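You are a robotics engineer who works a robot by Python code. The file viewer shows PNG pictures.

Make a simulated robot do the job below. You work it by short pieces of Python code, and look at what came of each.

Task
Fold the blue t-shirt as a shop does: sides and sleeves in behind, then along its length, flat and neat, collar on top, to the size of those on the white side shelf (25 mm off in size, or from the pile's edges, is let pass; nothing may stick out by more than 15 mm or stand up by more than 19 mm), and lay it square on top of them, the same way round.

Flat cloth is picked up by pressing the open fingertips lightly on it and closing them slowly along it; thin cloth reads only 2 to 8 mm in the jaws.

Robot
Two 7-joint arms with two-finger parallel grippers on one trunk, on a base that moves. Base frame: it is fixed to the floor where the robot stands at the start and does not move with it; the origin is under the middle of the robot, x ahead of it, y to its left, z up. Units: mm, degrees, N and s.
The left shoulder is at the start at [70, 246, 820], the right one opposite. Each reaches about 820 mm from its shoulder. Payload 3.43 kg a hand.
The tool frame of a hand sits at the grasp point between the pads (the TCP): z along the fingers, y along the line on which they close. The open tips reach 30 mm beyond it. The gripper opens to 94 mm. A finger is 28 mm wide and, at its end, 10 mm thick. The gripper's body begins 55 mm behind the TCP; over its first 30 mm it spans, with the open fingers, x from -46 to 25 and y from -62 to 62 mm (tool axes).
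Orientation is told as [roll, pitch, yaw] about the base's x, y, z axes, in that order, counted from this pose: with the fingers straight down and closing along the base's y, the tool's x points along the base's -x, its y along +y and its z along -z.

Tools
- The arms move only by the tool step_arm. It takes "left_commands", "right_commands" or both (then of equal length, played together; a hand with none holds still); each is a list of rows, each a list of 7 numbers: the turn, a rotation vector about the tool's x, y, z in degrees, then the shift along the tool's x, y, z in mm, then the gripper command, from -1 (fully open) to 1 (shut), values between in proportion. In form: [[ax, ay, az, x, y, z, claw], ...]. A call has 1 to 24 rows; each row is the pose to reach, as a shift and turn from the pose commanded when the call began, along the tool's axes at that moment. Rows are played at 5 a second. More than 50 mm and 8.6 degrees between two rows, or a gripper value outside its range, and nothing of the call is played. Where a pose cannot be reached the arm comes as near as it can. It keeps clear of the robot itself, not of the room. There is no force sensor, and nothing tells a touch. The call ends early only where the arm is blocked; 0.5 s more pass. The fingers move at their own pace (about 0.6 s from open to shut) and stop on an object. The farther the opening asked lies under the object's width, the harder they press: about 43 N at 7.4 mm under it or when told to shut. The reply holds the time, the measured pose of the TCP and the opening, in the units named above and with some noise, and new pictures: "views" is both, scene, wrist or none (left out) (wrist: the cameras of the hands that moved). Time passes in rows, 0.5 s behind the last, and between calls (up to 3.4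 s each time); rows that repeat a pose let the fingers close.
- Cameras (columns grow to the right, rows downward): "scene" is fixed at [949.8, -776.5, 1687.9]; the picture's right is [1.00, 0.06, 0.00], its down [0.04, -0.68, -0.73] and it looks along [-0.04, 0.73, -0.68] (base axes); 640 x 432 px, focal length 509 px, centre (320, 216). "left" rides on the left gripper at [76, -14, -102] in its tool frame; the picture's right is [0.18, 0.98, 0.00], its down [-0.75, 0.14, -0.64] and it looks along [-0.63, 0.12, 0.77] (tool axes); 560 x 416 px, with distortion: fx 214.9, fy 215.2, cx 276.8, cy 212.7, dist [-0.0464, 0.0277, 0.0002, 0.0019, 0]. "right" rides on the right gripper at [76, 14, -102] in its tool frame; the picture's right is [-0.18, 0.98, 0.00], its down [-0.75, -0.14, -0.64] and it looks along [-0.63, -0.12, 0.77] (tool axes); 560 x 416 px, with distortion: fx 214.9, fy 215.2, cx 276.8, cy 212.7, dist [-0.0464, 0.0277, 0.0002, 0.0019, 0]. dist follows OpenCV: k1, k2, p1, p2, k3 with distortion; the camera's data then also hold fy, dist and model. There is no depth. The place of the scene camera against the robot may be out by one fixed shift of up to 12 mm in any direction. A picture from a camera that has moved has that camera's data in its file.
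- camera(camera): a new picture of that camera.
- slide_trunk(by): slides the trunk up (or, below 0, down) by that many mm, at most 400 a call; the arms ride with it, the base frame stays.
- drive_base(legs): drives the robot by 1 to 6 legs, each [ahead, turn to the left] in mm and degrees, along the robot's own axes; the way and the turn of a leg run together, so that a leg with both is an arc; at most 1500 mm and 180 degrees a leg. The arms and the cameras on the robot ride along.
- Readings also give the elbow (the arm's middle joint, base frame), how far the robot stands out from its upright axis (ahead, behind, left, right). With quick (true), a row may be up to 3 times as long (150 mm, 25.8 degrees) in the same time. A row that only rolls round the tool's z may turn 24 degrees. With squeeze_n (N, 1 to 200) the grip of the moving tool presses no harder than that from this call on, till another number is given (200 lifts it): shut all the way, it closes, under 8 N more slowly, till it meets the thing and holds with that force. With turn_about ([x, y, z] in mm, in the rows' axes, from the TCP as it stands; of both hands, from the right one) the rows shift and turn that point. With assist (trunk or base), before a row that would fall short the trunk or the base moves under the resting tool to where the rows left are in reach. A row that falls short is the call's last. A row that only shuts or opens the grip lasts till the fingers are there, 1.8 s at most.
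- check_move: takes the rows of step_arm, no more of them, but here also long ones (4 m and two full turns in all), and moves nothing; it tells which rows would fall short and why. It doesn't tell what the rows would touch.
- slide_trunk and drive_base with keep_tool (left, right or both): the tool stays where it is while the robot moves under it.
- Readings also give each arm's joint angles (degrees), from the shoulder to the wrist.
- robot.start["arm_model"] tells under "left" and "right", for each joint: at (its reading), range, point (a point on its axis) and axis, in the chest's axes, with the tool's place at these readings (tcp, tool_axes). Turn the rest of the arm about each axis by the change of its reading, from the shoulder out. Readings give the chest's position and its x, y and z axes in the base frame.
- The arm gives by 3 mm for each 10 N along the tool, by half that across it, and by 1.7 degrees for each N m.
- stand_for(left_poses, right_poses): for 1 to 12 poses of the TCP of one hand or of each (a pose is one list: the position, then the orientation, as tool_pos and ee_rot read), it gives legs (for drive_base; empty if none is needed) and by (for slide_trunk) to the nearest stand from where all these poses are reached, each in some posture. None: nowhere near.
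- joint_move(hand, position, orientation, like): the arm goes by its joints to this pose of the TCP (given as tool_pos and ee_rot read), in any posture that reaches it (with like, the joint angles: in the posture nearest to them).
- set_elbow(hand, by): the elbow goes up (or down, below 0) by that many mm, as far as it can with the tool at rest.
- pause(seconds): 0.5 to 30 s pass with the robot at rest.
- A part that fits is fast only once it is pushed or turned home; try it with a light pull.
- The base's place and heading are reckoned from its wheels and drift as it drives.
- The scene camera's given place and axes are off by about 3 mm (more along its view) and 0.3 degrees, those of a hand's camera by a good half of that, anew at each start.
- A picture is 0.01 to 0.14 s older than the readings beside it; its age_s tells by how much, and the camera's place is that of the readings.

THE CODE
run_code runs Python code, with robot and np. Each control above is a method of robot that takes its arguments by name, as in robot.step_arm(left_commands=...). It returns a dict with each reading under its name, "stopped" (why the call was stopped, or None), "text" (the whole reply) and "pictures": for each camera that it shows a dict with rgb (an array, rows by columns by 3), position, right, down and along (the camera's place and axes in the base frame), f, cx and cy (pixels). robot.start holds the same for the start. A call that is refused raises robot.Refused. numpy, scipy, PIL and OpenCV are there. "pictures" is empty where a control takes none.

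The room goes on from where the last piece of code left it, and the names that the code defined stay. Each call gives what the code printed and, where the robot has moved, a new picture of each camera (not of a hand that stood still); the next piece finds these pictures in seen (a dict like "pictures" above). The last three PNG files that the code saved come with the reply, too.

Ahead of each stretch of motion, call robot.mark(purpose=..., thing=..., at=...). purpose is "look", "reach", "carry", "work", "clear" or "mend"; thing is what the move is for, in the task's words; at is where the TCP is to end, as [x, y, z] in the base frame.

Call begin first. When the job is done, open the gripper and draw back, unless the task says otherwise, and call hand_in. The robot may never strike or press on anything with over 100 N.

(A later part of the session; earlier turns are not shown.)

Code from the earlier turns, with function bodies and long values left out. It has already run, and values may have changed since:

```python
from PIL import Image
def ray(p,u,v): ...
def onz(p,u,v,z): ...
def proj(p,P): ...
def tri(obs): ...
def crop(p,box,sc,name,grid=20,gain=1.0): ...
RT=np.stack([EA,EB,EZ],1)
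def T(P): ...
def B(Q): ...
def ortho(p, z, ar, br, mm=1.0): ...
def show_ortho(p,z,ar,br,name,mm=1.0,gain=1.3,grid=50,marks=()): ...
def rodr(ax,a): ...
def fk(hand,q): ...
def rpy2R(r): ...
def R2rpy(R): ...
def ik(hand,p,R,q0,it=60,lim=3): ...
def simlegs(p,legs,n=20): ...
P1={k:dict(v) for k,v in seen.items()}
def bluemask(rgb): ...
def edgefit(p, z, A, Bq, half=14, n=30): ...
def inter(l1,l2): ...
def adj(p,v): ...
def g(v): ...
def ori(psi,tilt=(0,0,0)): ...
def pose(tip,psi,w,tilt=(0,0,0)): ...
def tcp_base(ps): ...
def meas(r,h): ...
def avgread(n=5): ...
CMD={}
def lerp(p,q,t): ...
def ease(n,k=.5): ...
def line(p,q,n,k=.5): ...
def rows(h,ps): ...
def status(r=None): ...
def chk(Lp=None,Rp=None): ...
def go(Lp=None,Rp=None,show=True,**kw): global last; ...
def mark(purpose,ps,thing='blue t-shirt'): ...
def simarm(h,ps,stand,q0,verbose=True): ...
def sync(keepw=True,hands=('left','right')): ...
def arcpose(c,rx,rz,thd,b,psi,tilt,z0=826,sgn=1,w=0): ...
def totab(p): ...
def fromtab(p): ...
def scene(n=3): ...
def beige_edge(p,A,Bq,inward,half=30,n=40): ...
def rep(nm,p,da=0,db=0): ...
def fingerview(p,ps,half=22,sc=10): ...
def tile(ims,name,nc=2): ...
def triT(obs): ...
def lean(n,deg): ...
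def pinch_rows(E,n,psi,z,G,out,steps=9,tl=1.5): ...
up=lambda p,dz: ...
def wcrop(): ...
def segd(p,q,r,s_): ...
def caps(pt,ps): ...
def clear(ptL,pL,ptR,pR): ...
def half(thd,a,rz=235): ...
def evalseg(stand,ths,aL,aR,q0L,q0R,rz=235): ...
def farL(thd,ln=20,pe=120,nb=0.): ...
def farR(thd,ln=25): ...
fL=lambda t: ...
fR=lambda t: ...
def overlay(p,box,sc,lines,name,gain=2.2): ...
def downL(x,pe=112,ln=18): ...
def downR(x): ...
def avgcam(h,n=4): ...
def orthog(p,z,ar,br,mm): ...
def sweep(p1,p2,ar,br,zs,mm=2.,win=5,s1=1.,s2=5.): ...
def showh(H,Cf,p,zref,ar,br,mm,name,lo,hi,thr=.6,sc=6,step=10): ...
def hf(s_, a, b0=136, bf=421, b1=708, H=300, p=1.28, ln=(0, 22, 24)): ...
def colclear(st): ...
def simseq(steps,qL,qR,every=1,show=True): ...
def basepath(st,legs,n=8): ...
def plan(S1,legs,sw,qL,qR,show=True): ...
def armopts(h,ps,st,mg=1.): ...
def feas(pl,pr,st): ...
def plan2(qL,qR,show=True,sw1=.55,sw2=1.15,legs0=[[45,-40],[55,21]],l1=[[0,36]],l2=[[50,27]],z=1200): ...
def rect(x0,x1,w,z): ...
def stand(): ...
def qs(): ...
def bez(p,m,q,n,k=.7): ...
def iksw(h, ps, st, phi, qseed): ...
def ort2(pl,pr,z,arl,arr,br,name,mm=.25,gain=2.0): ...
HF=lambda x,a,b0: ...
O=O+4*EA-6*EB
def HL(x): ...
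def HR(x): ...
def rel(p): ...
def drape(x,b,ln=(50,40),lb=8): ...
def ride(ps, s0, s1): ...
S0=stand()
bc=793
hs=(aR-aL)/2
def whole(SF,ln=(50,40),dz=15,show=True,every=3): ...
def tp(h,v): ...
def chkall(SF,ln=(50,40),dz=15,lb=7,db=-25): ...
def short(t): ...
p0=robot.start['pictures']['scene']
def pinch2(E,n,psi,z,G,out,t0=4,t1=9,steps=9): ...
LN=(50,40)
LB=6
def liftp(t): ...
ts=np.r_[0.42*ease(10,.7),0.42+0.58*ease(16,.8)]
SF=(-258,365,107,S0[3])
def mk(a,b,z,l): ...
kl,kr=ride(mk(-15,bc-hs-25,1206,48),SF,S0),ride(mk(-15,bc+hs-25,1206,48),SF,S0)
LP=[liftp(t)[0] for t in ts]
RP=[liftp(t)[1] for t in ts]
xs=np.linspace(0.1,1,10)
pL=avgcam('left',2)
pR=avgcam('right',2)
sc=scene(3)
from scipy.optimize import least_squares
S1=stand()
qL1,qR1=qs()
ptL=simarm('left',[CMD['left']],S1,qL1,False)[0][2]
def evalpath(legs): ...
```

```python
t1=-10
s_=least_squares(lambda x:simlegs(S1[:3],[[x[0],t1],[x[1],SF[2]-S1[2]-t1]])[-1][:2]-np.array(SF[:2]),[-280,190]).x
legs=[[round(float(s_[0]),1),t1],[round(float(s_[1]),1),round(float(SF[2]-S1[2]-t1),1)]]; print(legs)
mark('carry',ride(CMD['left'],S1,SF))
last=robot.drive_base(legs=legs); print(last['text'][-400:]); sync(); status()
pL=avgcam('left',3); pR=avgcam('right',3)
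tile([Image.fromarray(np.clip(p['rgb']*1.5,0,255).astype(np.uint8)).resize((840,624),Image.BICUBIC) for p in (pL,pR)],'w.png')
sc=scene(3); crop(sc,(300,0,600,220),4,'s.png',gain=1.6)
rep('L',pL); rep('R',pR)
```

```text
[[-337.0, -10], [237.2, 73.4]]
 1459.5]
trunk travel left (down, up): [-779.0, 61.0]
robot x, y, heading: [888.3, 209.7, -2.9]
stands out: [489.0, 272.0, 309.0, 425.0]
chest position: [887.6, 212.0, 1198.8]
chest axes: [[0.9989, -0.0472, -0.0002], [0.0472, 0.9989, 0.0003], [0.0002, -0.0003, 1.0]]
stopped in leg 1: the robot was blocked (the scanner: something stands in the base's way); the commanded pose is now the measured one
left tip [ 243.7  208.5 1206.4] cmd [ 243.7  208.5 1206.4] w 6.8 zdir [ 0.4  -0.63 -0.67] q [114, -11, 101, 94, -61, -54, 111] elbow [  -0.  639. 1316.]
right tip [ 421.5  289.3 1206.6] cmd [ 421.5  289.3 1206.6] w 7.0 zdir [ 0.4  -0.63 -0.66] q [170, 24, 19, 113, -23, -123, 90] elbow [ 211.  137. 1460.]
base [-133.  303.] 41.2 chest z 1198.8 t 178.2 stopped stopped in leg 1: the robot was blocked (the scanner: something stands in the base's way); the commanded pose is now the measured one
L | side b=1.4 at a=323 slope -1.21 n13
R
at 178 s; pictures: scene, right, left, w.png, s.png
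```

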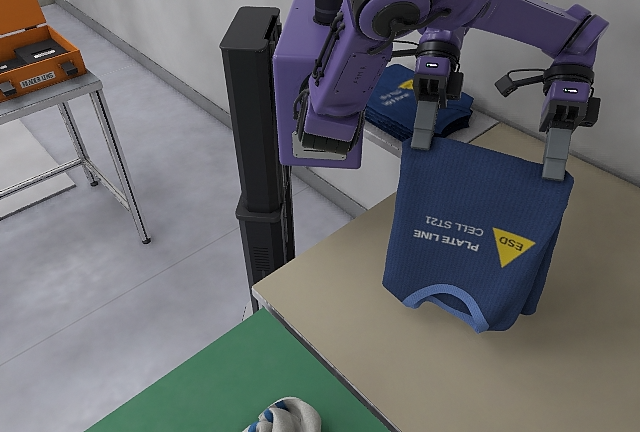

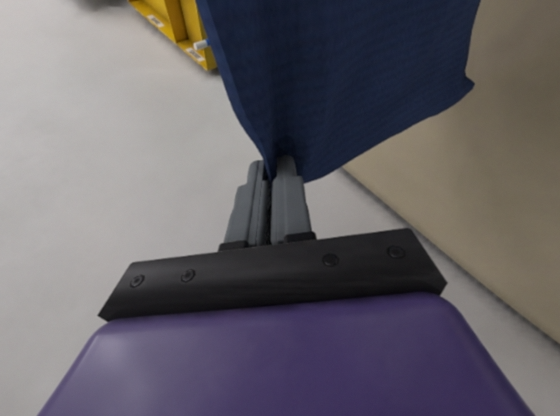

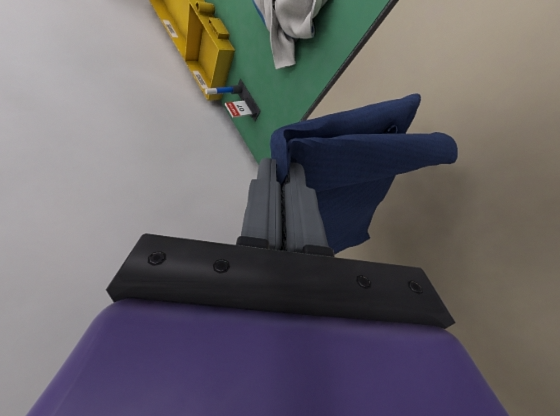

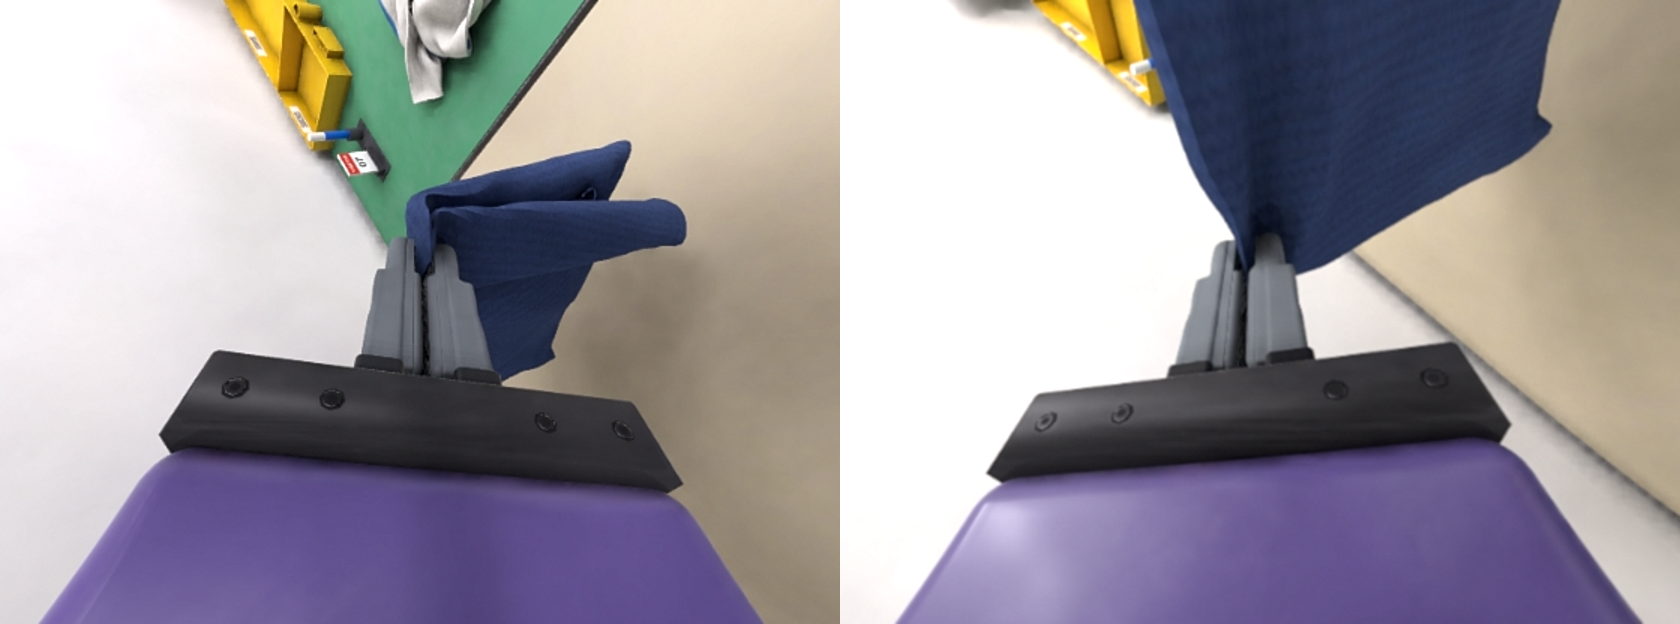

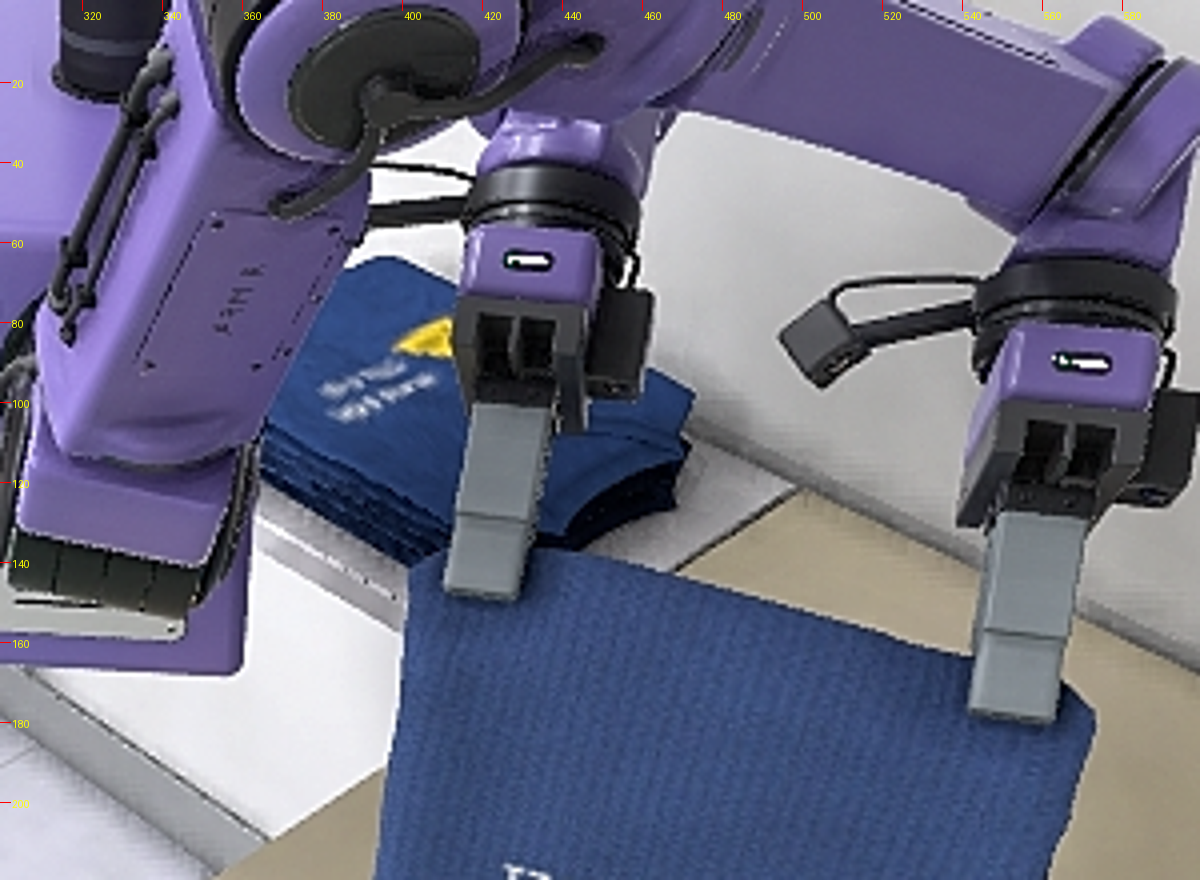

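```python
st=stand(); print(st)
circ=lambda r,z:[[st[0]+r*np.cos(t),st[1]+r*np.sin(t),z] for t in np.linspace(0,2*np.pi,60)]
overlay(sc,(130,200,380,432),4,[circ(295,200),circ(295,0),[[33,11,0],[33,11,800]]],'o.png',gain=1.5)
crop(p0,(130,200,380,432),4,'t.png',gain=1.5)
print(robot.start['text'][:1500])
```

```text
(np.float64(-132.71600542110784), np.float64(302.7466255572231), np.float64(41.2), 1198.8)
t: 0.0
left_tool_pos: [549.2, 212.6, 1002.9]
left_ee_rot: [0.0, 0.0, -0.1]
left_gripper_width: 93.8
left_joint angles: [148.2, 0.7, 10.8, 38.5, 49.1, -142.3, 62.2]
left_elbow: [246.6, 245.2, 1051.4]
right_tool_pos: [506.1, -298.6, 1031.5]
right_ee_rot: [-0.1, 0.0, -0.1]
right_gripper_width: 93.9
right_joint angles: [158.2, 5.5, 0.2, 47.4, 51.1, -143.5, 52.8]
right_elbow: [205.8, -276.0, 1079.7]
trunk travel left (down, up): [-400.0, 440.0]
robot x, y, heading: [-4.1, -0.1, 0.3]
stands out: [609.0, 272.0, 309.0, 359.0]
chest position: [0.7, 0.6, 820.2]
chest axes: [[1.0, 0.0, -0.0001], [0.0, 1.0, 0.0], [0.0001, 0.0, 1.0]]
at 178 s; pictures: o.png, t.png
```

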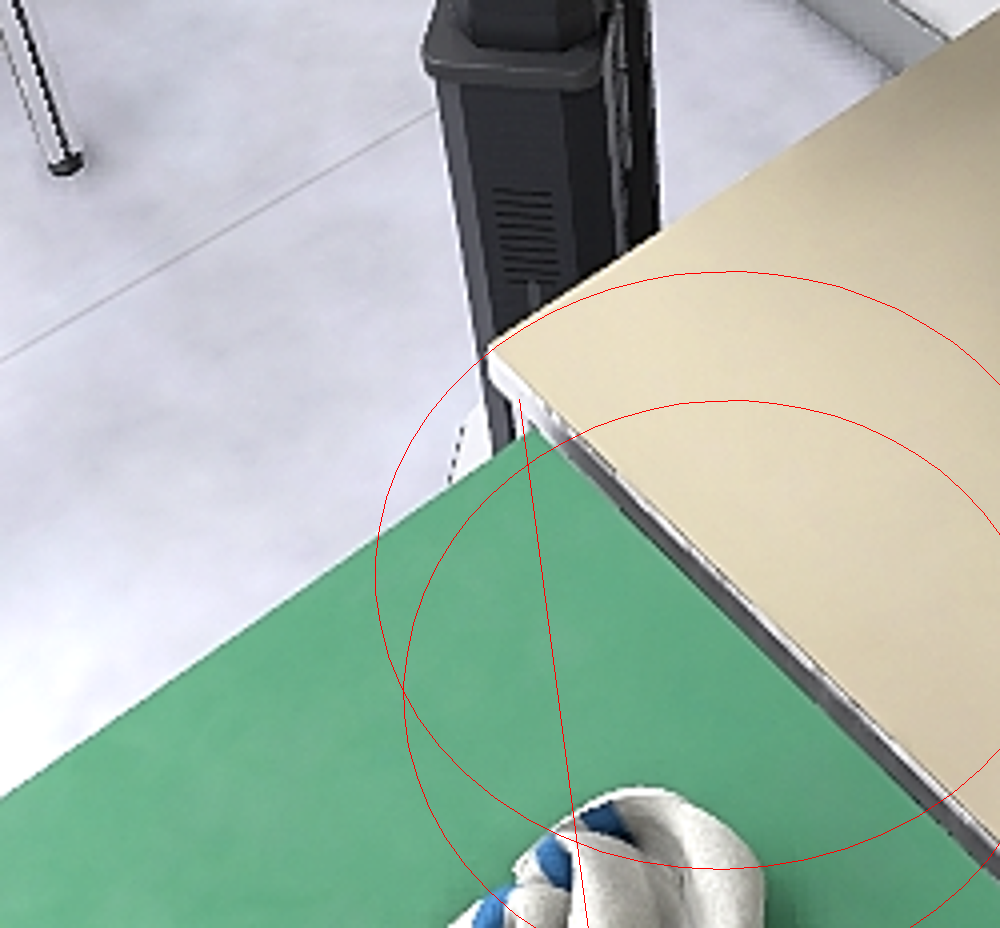

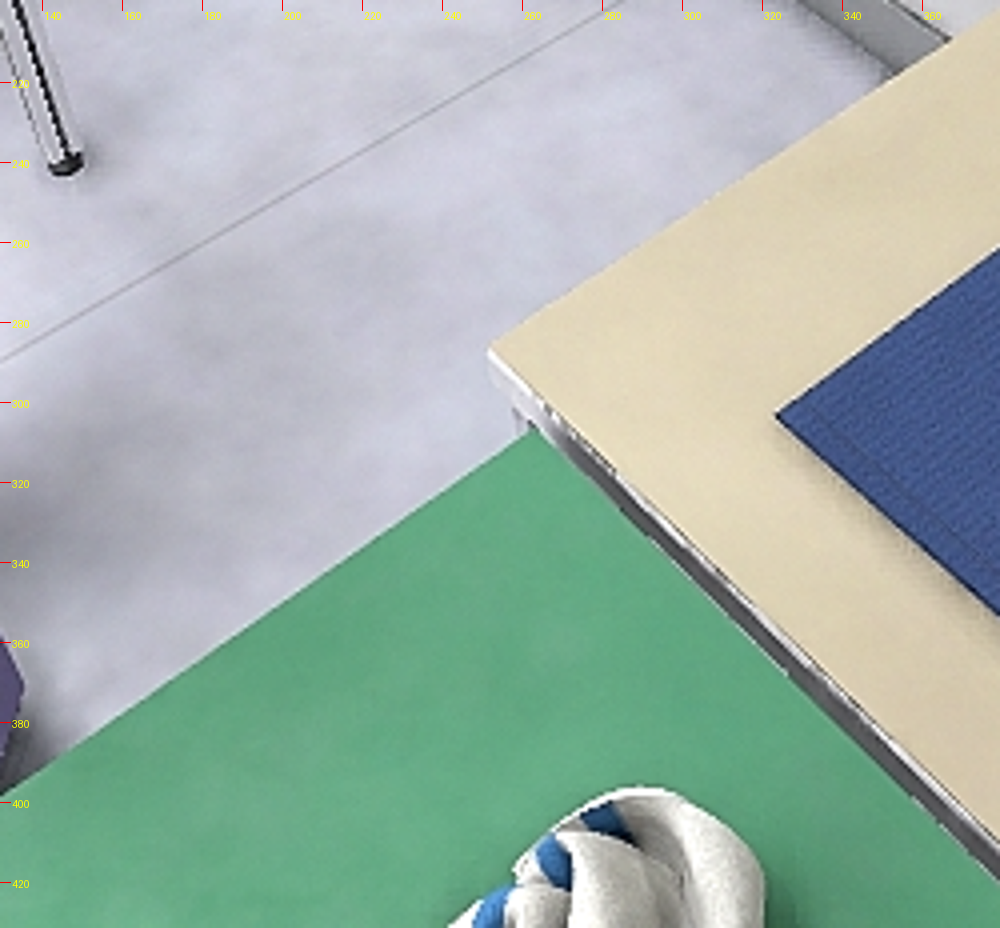

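```python
S1=stand(); qL1,qR1=qs()
ptL=simarm('left',[CMD['left']],S1,qL1,False)[0][2]
t0_=-19
f=lambda x:[[0,t0_],[x[0],0],[x[1],SF[2]-S1[2]-t0_]]
s_=least_squares(lambda x:simlegs(S1[:3],f(x))[-1][:2]-np.array(SF[:2]),[-200,160]).x
legs=[[round(float(a),1),round(float(b),1)] for a,b in f(s_)]; evalpath(legs)
mark('carry',ride(CMD['left'],S1,SF))
last=robot.drive_base(legs=legs); print(last['stopped']); sync(); status()
pL=avgcam('left',3); pR=avgcam('right',3)
tile([Image.fromarray(np.clip(p['rgb']*1.5,0,255).astype(np.uint8)).resize((840,624),Image.BICUBIC) for p in (pL,pR)],'w.png')
sc=scene(3); crop(sc,(300,0,600,220),4,'s.png',gain=1.6)
rep('L',pL); rep('R',pR)
```

```text
[[0.0, -19.0], [-207.0, 0.0], [171.0, 85.0]] end [-258.  365.  107. 1199.] leg 336 col 99  minA_left -18 minB_left 13 maxB_right 865 maxB_elbow 660
stopped in leg 1: the robot was blocked (the scanner: something stands in the base's way); the commanded pose is now the measured one
left tip [ 241.   199.3 1207.1] cmd [ 241.   199.3 1207.1] w 6.8 zdir [ 0.38 -0.64 -0.66] q [114, -11, 101, 94, -61, -54, 111] elbow [   6.  640. 1316.]
right tip [ 420.9  276.5 1205.8] cmd [ 420.9  276.5 1205.8] w 7.0 zdir [ 0.38 -0.64 -0.66] q [170, 24, 19, 113, -23, -123, 90] elbow [ 203.  129. 1460.]
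base [-132.  305.] 39.9 chest z 1198.8 t 180.5 stopped stopped in leg 1: the robot was blocked (the scanner: something stands in the base's way); the commanded pose is now the measured one
L | side b=3.0 at a=314 slope -0.92 n12
R
at 181 s; pictures: scene, right, left, w.png, s.png
```

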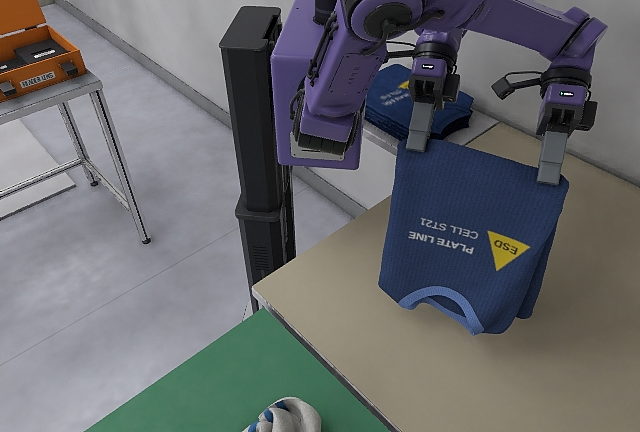

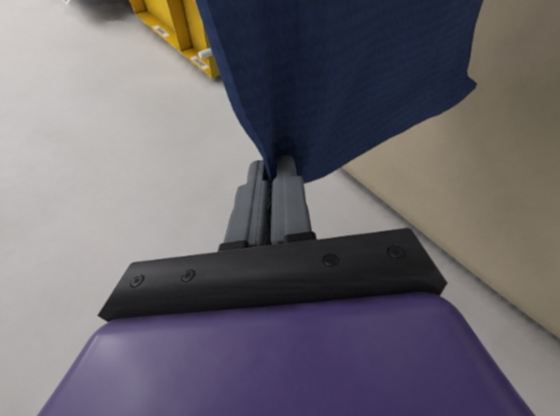

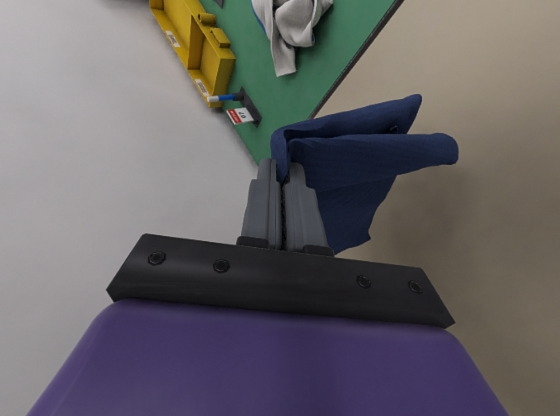

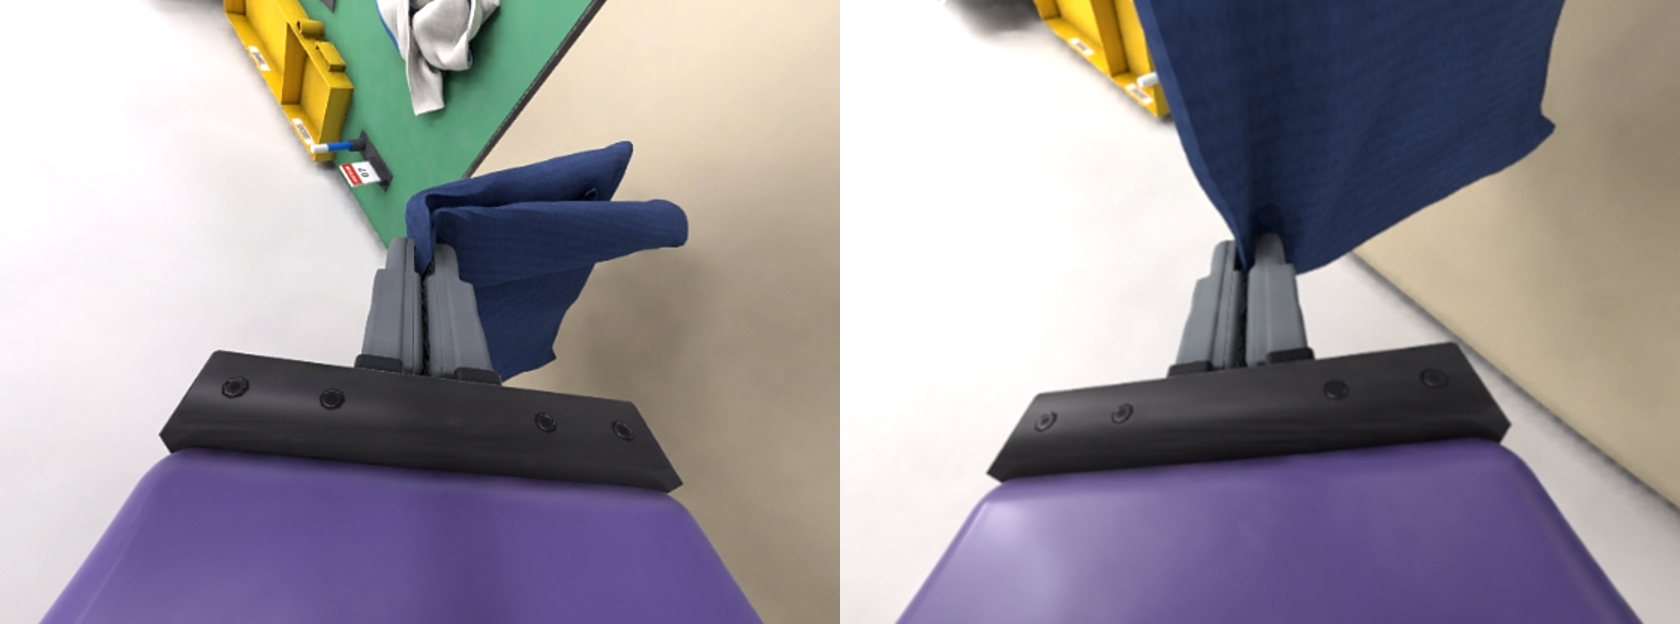

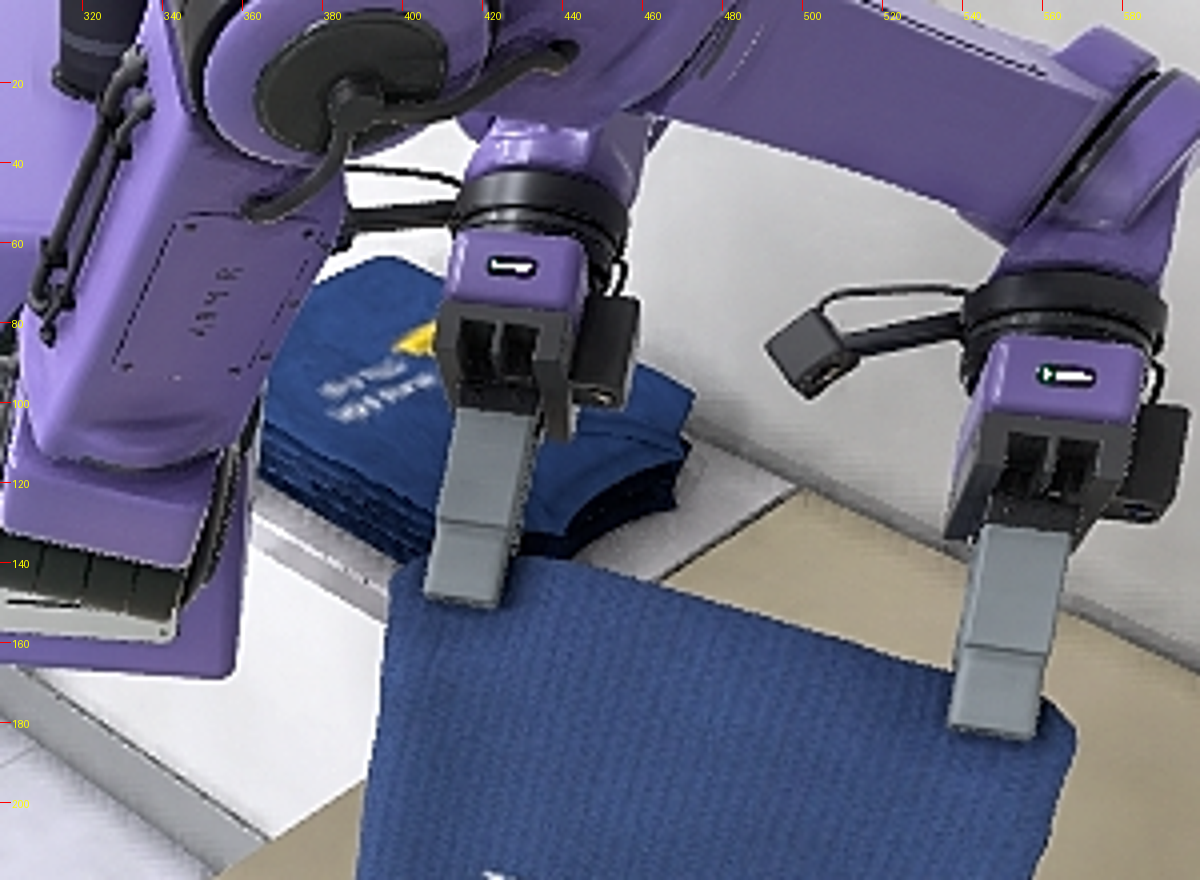

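```python
crop(p0,(0,232,200,432),5,'o.png',gain=1.5)
names=[]
for k,v in list(globals().items()):
    if isinstance(v,dict):
        if 'rgb' in v: names.append((k,v['rgb'].shape[:2],np.round(T(v['position'])).tolist() if 'position' in v else None))
        elif 'pictures' in v and v['pictures']: names.append((k,list(v['pictures']),v.get('t'),v.get('robot x, y, heading')))
        elif any(isinstance(x,dict) and 'rgb' in x for x in v.values()): names.append((k,list(v)))
for n in names: print(n)
print(last['text'])
```

```text
('seen', ['scene', 'right', 'left'])
('s', ['scene', 'right', 'left'], 0.0, [-4.1, -0.1, 0.3])
('p', (432, 640), [614.0, -358.0, 1677.0])
('P0', ['scene', 'right', 'left'])
('S', (432, 640), [598.0, -363.0, 1688.0])
('L', (416, 560), [-422.0, 5.0, 1107.0])
('R_', (416, 560), [-121.0, -368.0, 1134.0])
('p0', (432, 640), [598.0, -363.0, 1688.0])
('last', ['scene'], 180.5, [890.1, 210.9, -4.2])
('P1', ['scene', 'right', 'left'])
('L1', (416, 560), [49.0, 587.0, 1418.0])
('R1', (416, 560), [14.0, 106.0, 1446.0])
('SC', (432, 640), [602.0, -357.0, 1677.0])
('P2', ['scene', 'right', 'left'])
('L2', (416, 560), [56.0, 543.0, 1144.0])
('R2', (416, 560), [181.0, 188.0, 1143.0])
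('P3', ['scene', 'right', 'left'])
('L3', (416, 560), [55.0, 541.0, 961.0])
('R3', (416, 560), [180.0, 186.0, 959.0])
('Sx', (432, 640), [614.0, -358.0, 1677.0])
('P4', ['scene', 'right', 'left'])
('SCT', (432, 640), [65.0, -296.0, 1677.0])
('OLD', ['L1', 'R1', 'L2', 'R2', 'L4', 'R4'])
('S4', (432, 640), [602.0, -357.0, 1677.0])
('P5', ['scene', 'right', 'left'])
('L5', (416, 560), [525.0, 540.0, 1071.0])
('P6', ['left', 'right'])
('PW', ['left', 'right'])
('L7', (416, 560), [310.0, 565.0, 1133.0])
('R7', (416, 560), [260.0, 206.0, 1094.0])
('L8', (416, 560), [350.0, 615.0, 1082.0])
('L9', (416, 560), [213.0, 539.0, 1122.0])
('PL_', (416, 560), [101.0, 495.0, 1232.0])
('sc', (432, 640), [614.0, -358.0, 1677.0])
('pL', (416, 560), [127.0, 240.0, 1301.0])
('pR', (416, 560), [298.0, 337.0, 1277.0])
t: 180.5
left_tool_pos: [1089.9, -102.8, 1227.0]
left_ee_rot: [-48.3, -4.0, -17.0]
left_gripper_width: 6.8
left_joint angles: [113.5, -10.6, 101.1, 94.3, -61.0, -54.5, 111.1]
left_elbow: [1222.5, 355.2, 1315.9]
right_tool_pos: [1272.7, -172.6, 1225.7]
right_ee_rot: [-48.3, -4.3, -17.0]
right_gripper_width: 7.0
right_joint angles: [169.5, 23.7, 18.9, 112.9, -22.8, -122.8, 90.3]
right_elbow: [1008.5, -149.0, 1460.5]
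trunk travel left (down, up): [-779.0, 61.0]
robot x, y, heading: [890.1, 210.9, -4.2]
stands out: [489.0, 272.0, 309.0, 425.0]
chest position: [887.6, 212.0, 1198.8]
chest axes: [[0.9975, -0.0708, -0.0002], [0.0708, 0.9975, 0.0002], [0.0002, -0.0003, 1.0]]
stopped in leg 1: the robot was blocked (the scanner: something stands in the base's way); the commanded pose is now the measured one
at 181 s; pictures: o.png
```

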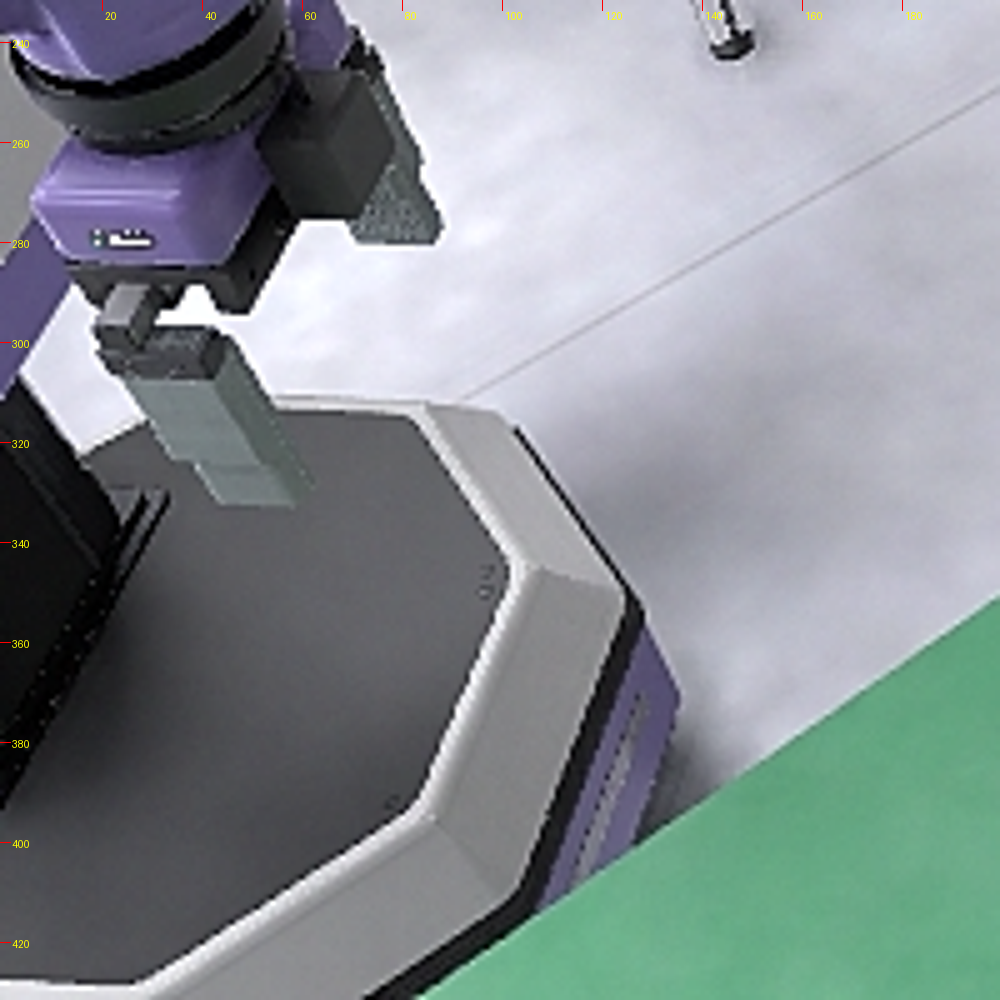

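```python
sp=robot.start['pictures']
tile([Image.fromarray(np.clip(p['rgb']*1.4,0,255).astype(np.uint8)).resize((840,624),Image.BICUBIC) for p in (sp['left'],sp['right'],P1['left'],P1['right'])],'w.png')
print(O,RT[:2,:2])
```

```text
[ 772.92160278 -100.06907986    0.        ] [[ 0.7181263  0.6959128]
 [-0.6959128  0.7181263]]
at 181 s; pictures: w.png
```

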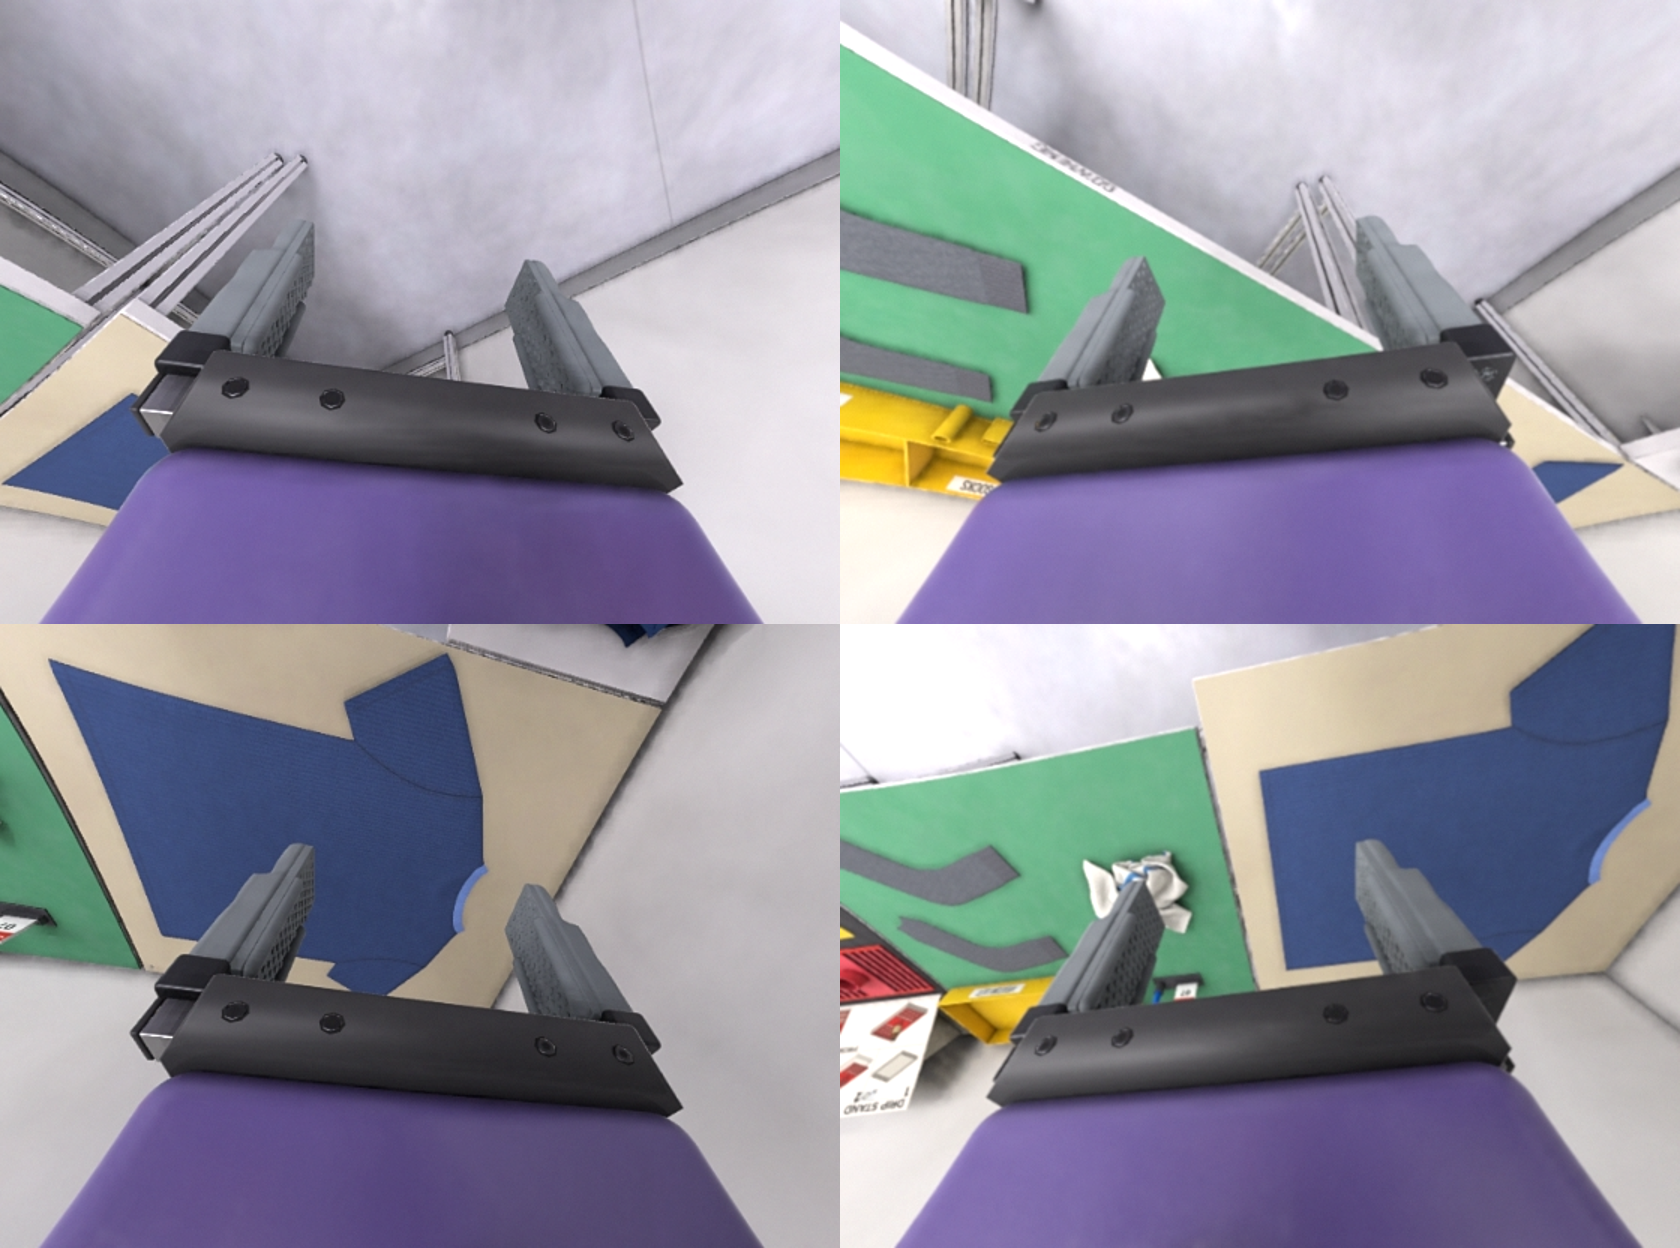

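```python
S1=stand(); qL1,qR1=qs()
ptL=simarm('left',[CMD['left']],S1,qL1,False)[0][2]
f=lambda x:[[100,6],[0,x[2]],[x[0],0],[x[1],SF[2]-S1[2]-6-x[2]]]
s_=least_squares(lambda x:np.r_[simlegs(S1[:3],f(x))[-1][:2]-np.array(SF[:2]),x[2]+32],[-200,60,-32]).x
legs=[[round(float(a),1),round(float(b),1)] for a,b in f(s_)]; evalpath(legs)
P=simlegs(S1[:3],legs,10); print(np.c_[P,np.hypot(P[:,0]-23,P[:,1]-47)][4::5].round(0))
print([ride(CMD['right'],S1,(*p,S1[3]))[0].round(0).tolist() for p in P[19:31:3]])
```

```text
[[100.0, 6.0], [0.0, -32.0], [-233.0, 0.0], [62.0, 93.0]] end [-258.  365.  107. 1199.] leg 339 col 12  minA_left -16 minB_left 58 maxB_right 864 maxB_elbow 721
[[ -95.  338.   43.  314.]
 [ -59.  373.   46.  336.]
 [ -59.  373.   30.  336.]
 [ -59.  373.   14.  336.]
 [-172.  345.   14.  356.]
 [-285.  317.   14.  410.]
 [-261.  335.   60.  405.]
 [-258.  365.  107.  424.]]
[[426.0, 105.0, 1206.0], [358.0, 88.0, 1206.0], [290.0, 71.0, 1206.0], [222.0, 55.0, 1206.0]]
at 181 s; pictures: none, as the robot has not moved
```

```python
f=lambda x:[[94,2],[0,-30],[x[0],0],[x[1],SF[2]-S1[2]+28]]
s_=least_squares(lambda x:simlegs(S1[:3],f(x))[-1][:2]-np.array(SF[:2]),[-200,60]).x
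legs=[[round(float(a),1),round(float(b),1)] for a,b in f(s_)]; evalpath(legs)
mark('mend',ride(CMD['left'],S1,SF))
last=robot.drive_base(legs=legs); print(last['stopped']); sync(); status()
pL=avgcam('left',3); pR=avgcam('right',3)
tile([Image.fromarray(np.clip(p['rgb']*1.5,0,255).astype(np.uint8)).resize((840,624),Image.BICUBIC) for p in (pL,pR)],'w.png')
sc=scene(3); crop(sc,(300,0,600,220),4,'s.png',gain=1.6)
rep('L',pL); rep('R',pR)
```

```text
[[94.0, 2.0], [0.0, -30.0], [-229.0, 0.0], [60.0, 95.0]] end [-258.  365.  107. 1199.] leg 339 col 23  minA_left -16 minB_left 51 maxB_right 864 maxB_elbow 706
None
left tip [ -22.6  669.1 1205. ] cmd [ -22.6  669.1 1205. ] w 6.7 zdir [ 0.74  0.11 -0.67] q [114, -11, 101, 94, -61, -54, 112] elbow [-519.  622. 1318.]
right tip [ -22.4  864.1 1206.4] cmd [ -22.4  864.1 1206.4] w 6.9 zdir [ 0.74  0.11 -0.66] q [170, 24, 19, 113, -23, -122, 90] elbow [  29.  609. 1459.]
base [-264.  363.] 107.1 chest z 1199.3 t 189.0 stopped None
L front a=14.0 at b=570 slope 1.49 n4
R
at 191 s; pictures: scene, right, left, w.png, s.png
```

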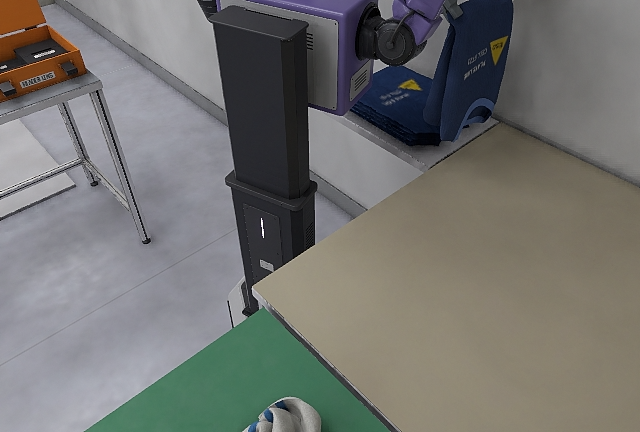

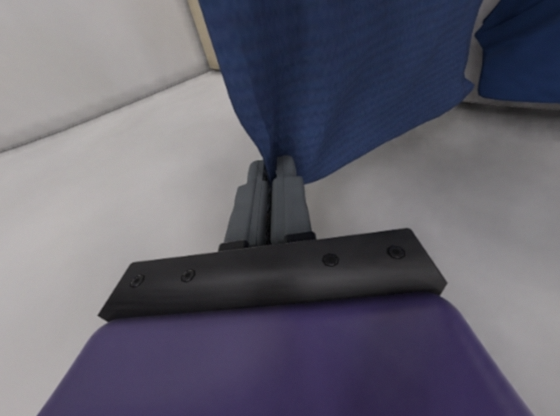

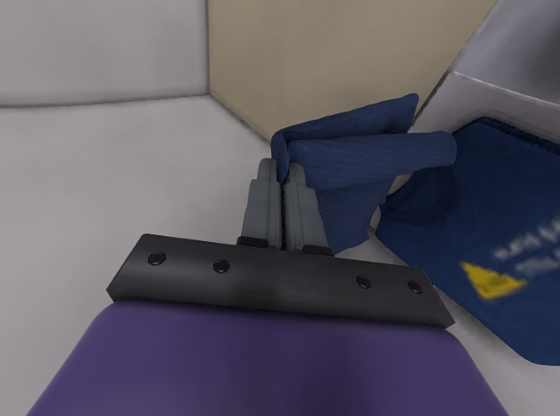

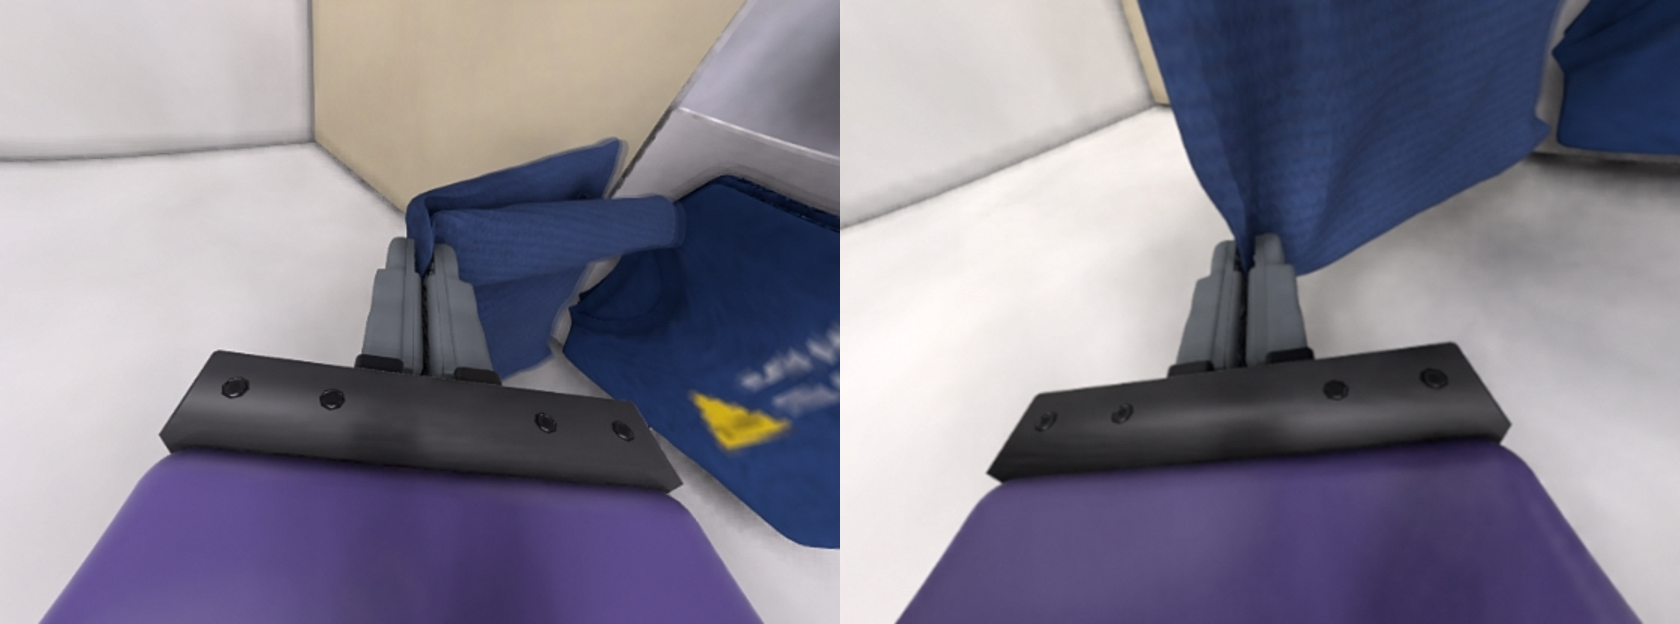

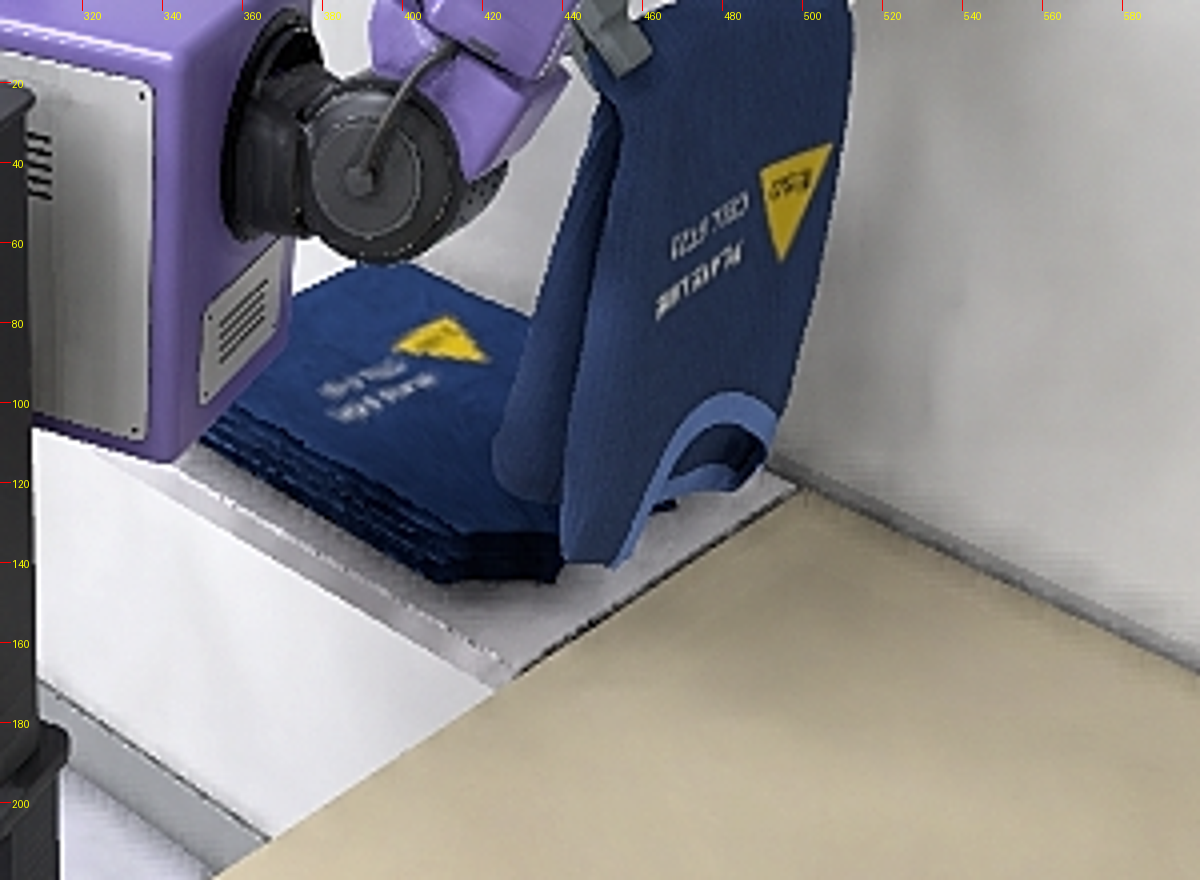

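```python
status()
pL=avgcam('left',4); pR=avgcam('right',4); sc=scene(3)
ims=[]
for p,z in((pL,878),(pR,878),(dict(sc,rgb=p0['rgb']),878),(pL,822)):
    show_ortho(p,z,(-420,80),(560,1000),'t.png',mm=0.7,gain=1.8,grid=50); ims.append(Image.open('t.png').copy())
tile(ims,'o.png',nc=2)
crop(pL,(340,20,560,400),4,'t.png',gain=1.9)
print(T(pL['position']),T(pR['position']))
```

```text
left tip [ -22.6  669.1 1205. ] cmd [ -22.6  669.1 1205. ] w 6.7 zdir [ 0.74  0.11 -0.67] q [114, -11, 101, 94, -61, -54, 112] elbow [-519.  622. 1318.]
right tip [ -22.4  864.1 1206.4] cmd [ -22.4  864.1 1206.4] w 6.9 zdir [ 0.74  0.11 -0.66] q [170, 24, 19, 113, -23, -122, 90] elbow [  29.  609. 1459.]
base [-264.  363.] 107.1 chest z 1199.3 t 189.0 stopped None
[-102.83764286  579.56803631 1299.9       ] [-125.35073786  776.09732307 1277.2       ]
at 191 s; pictures: o.png, t.png
```

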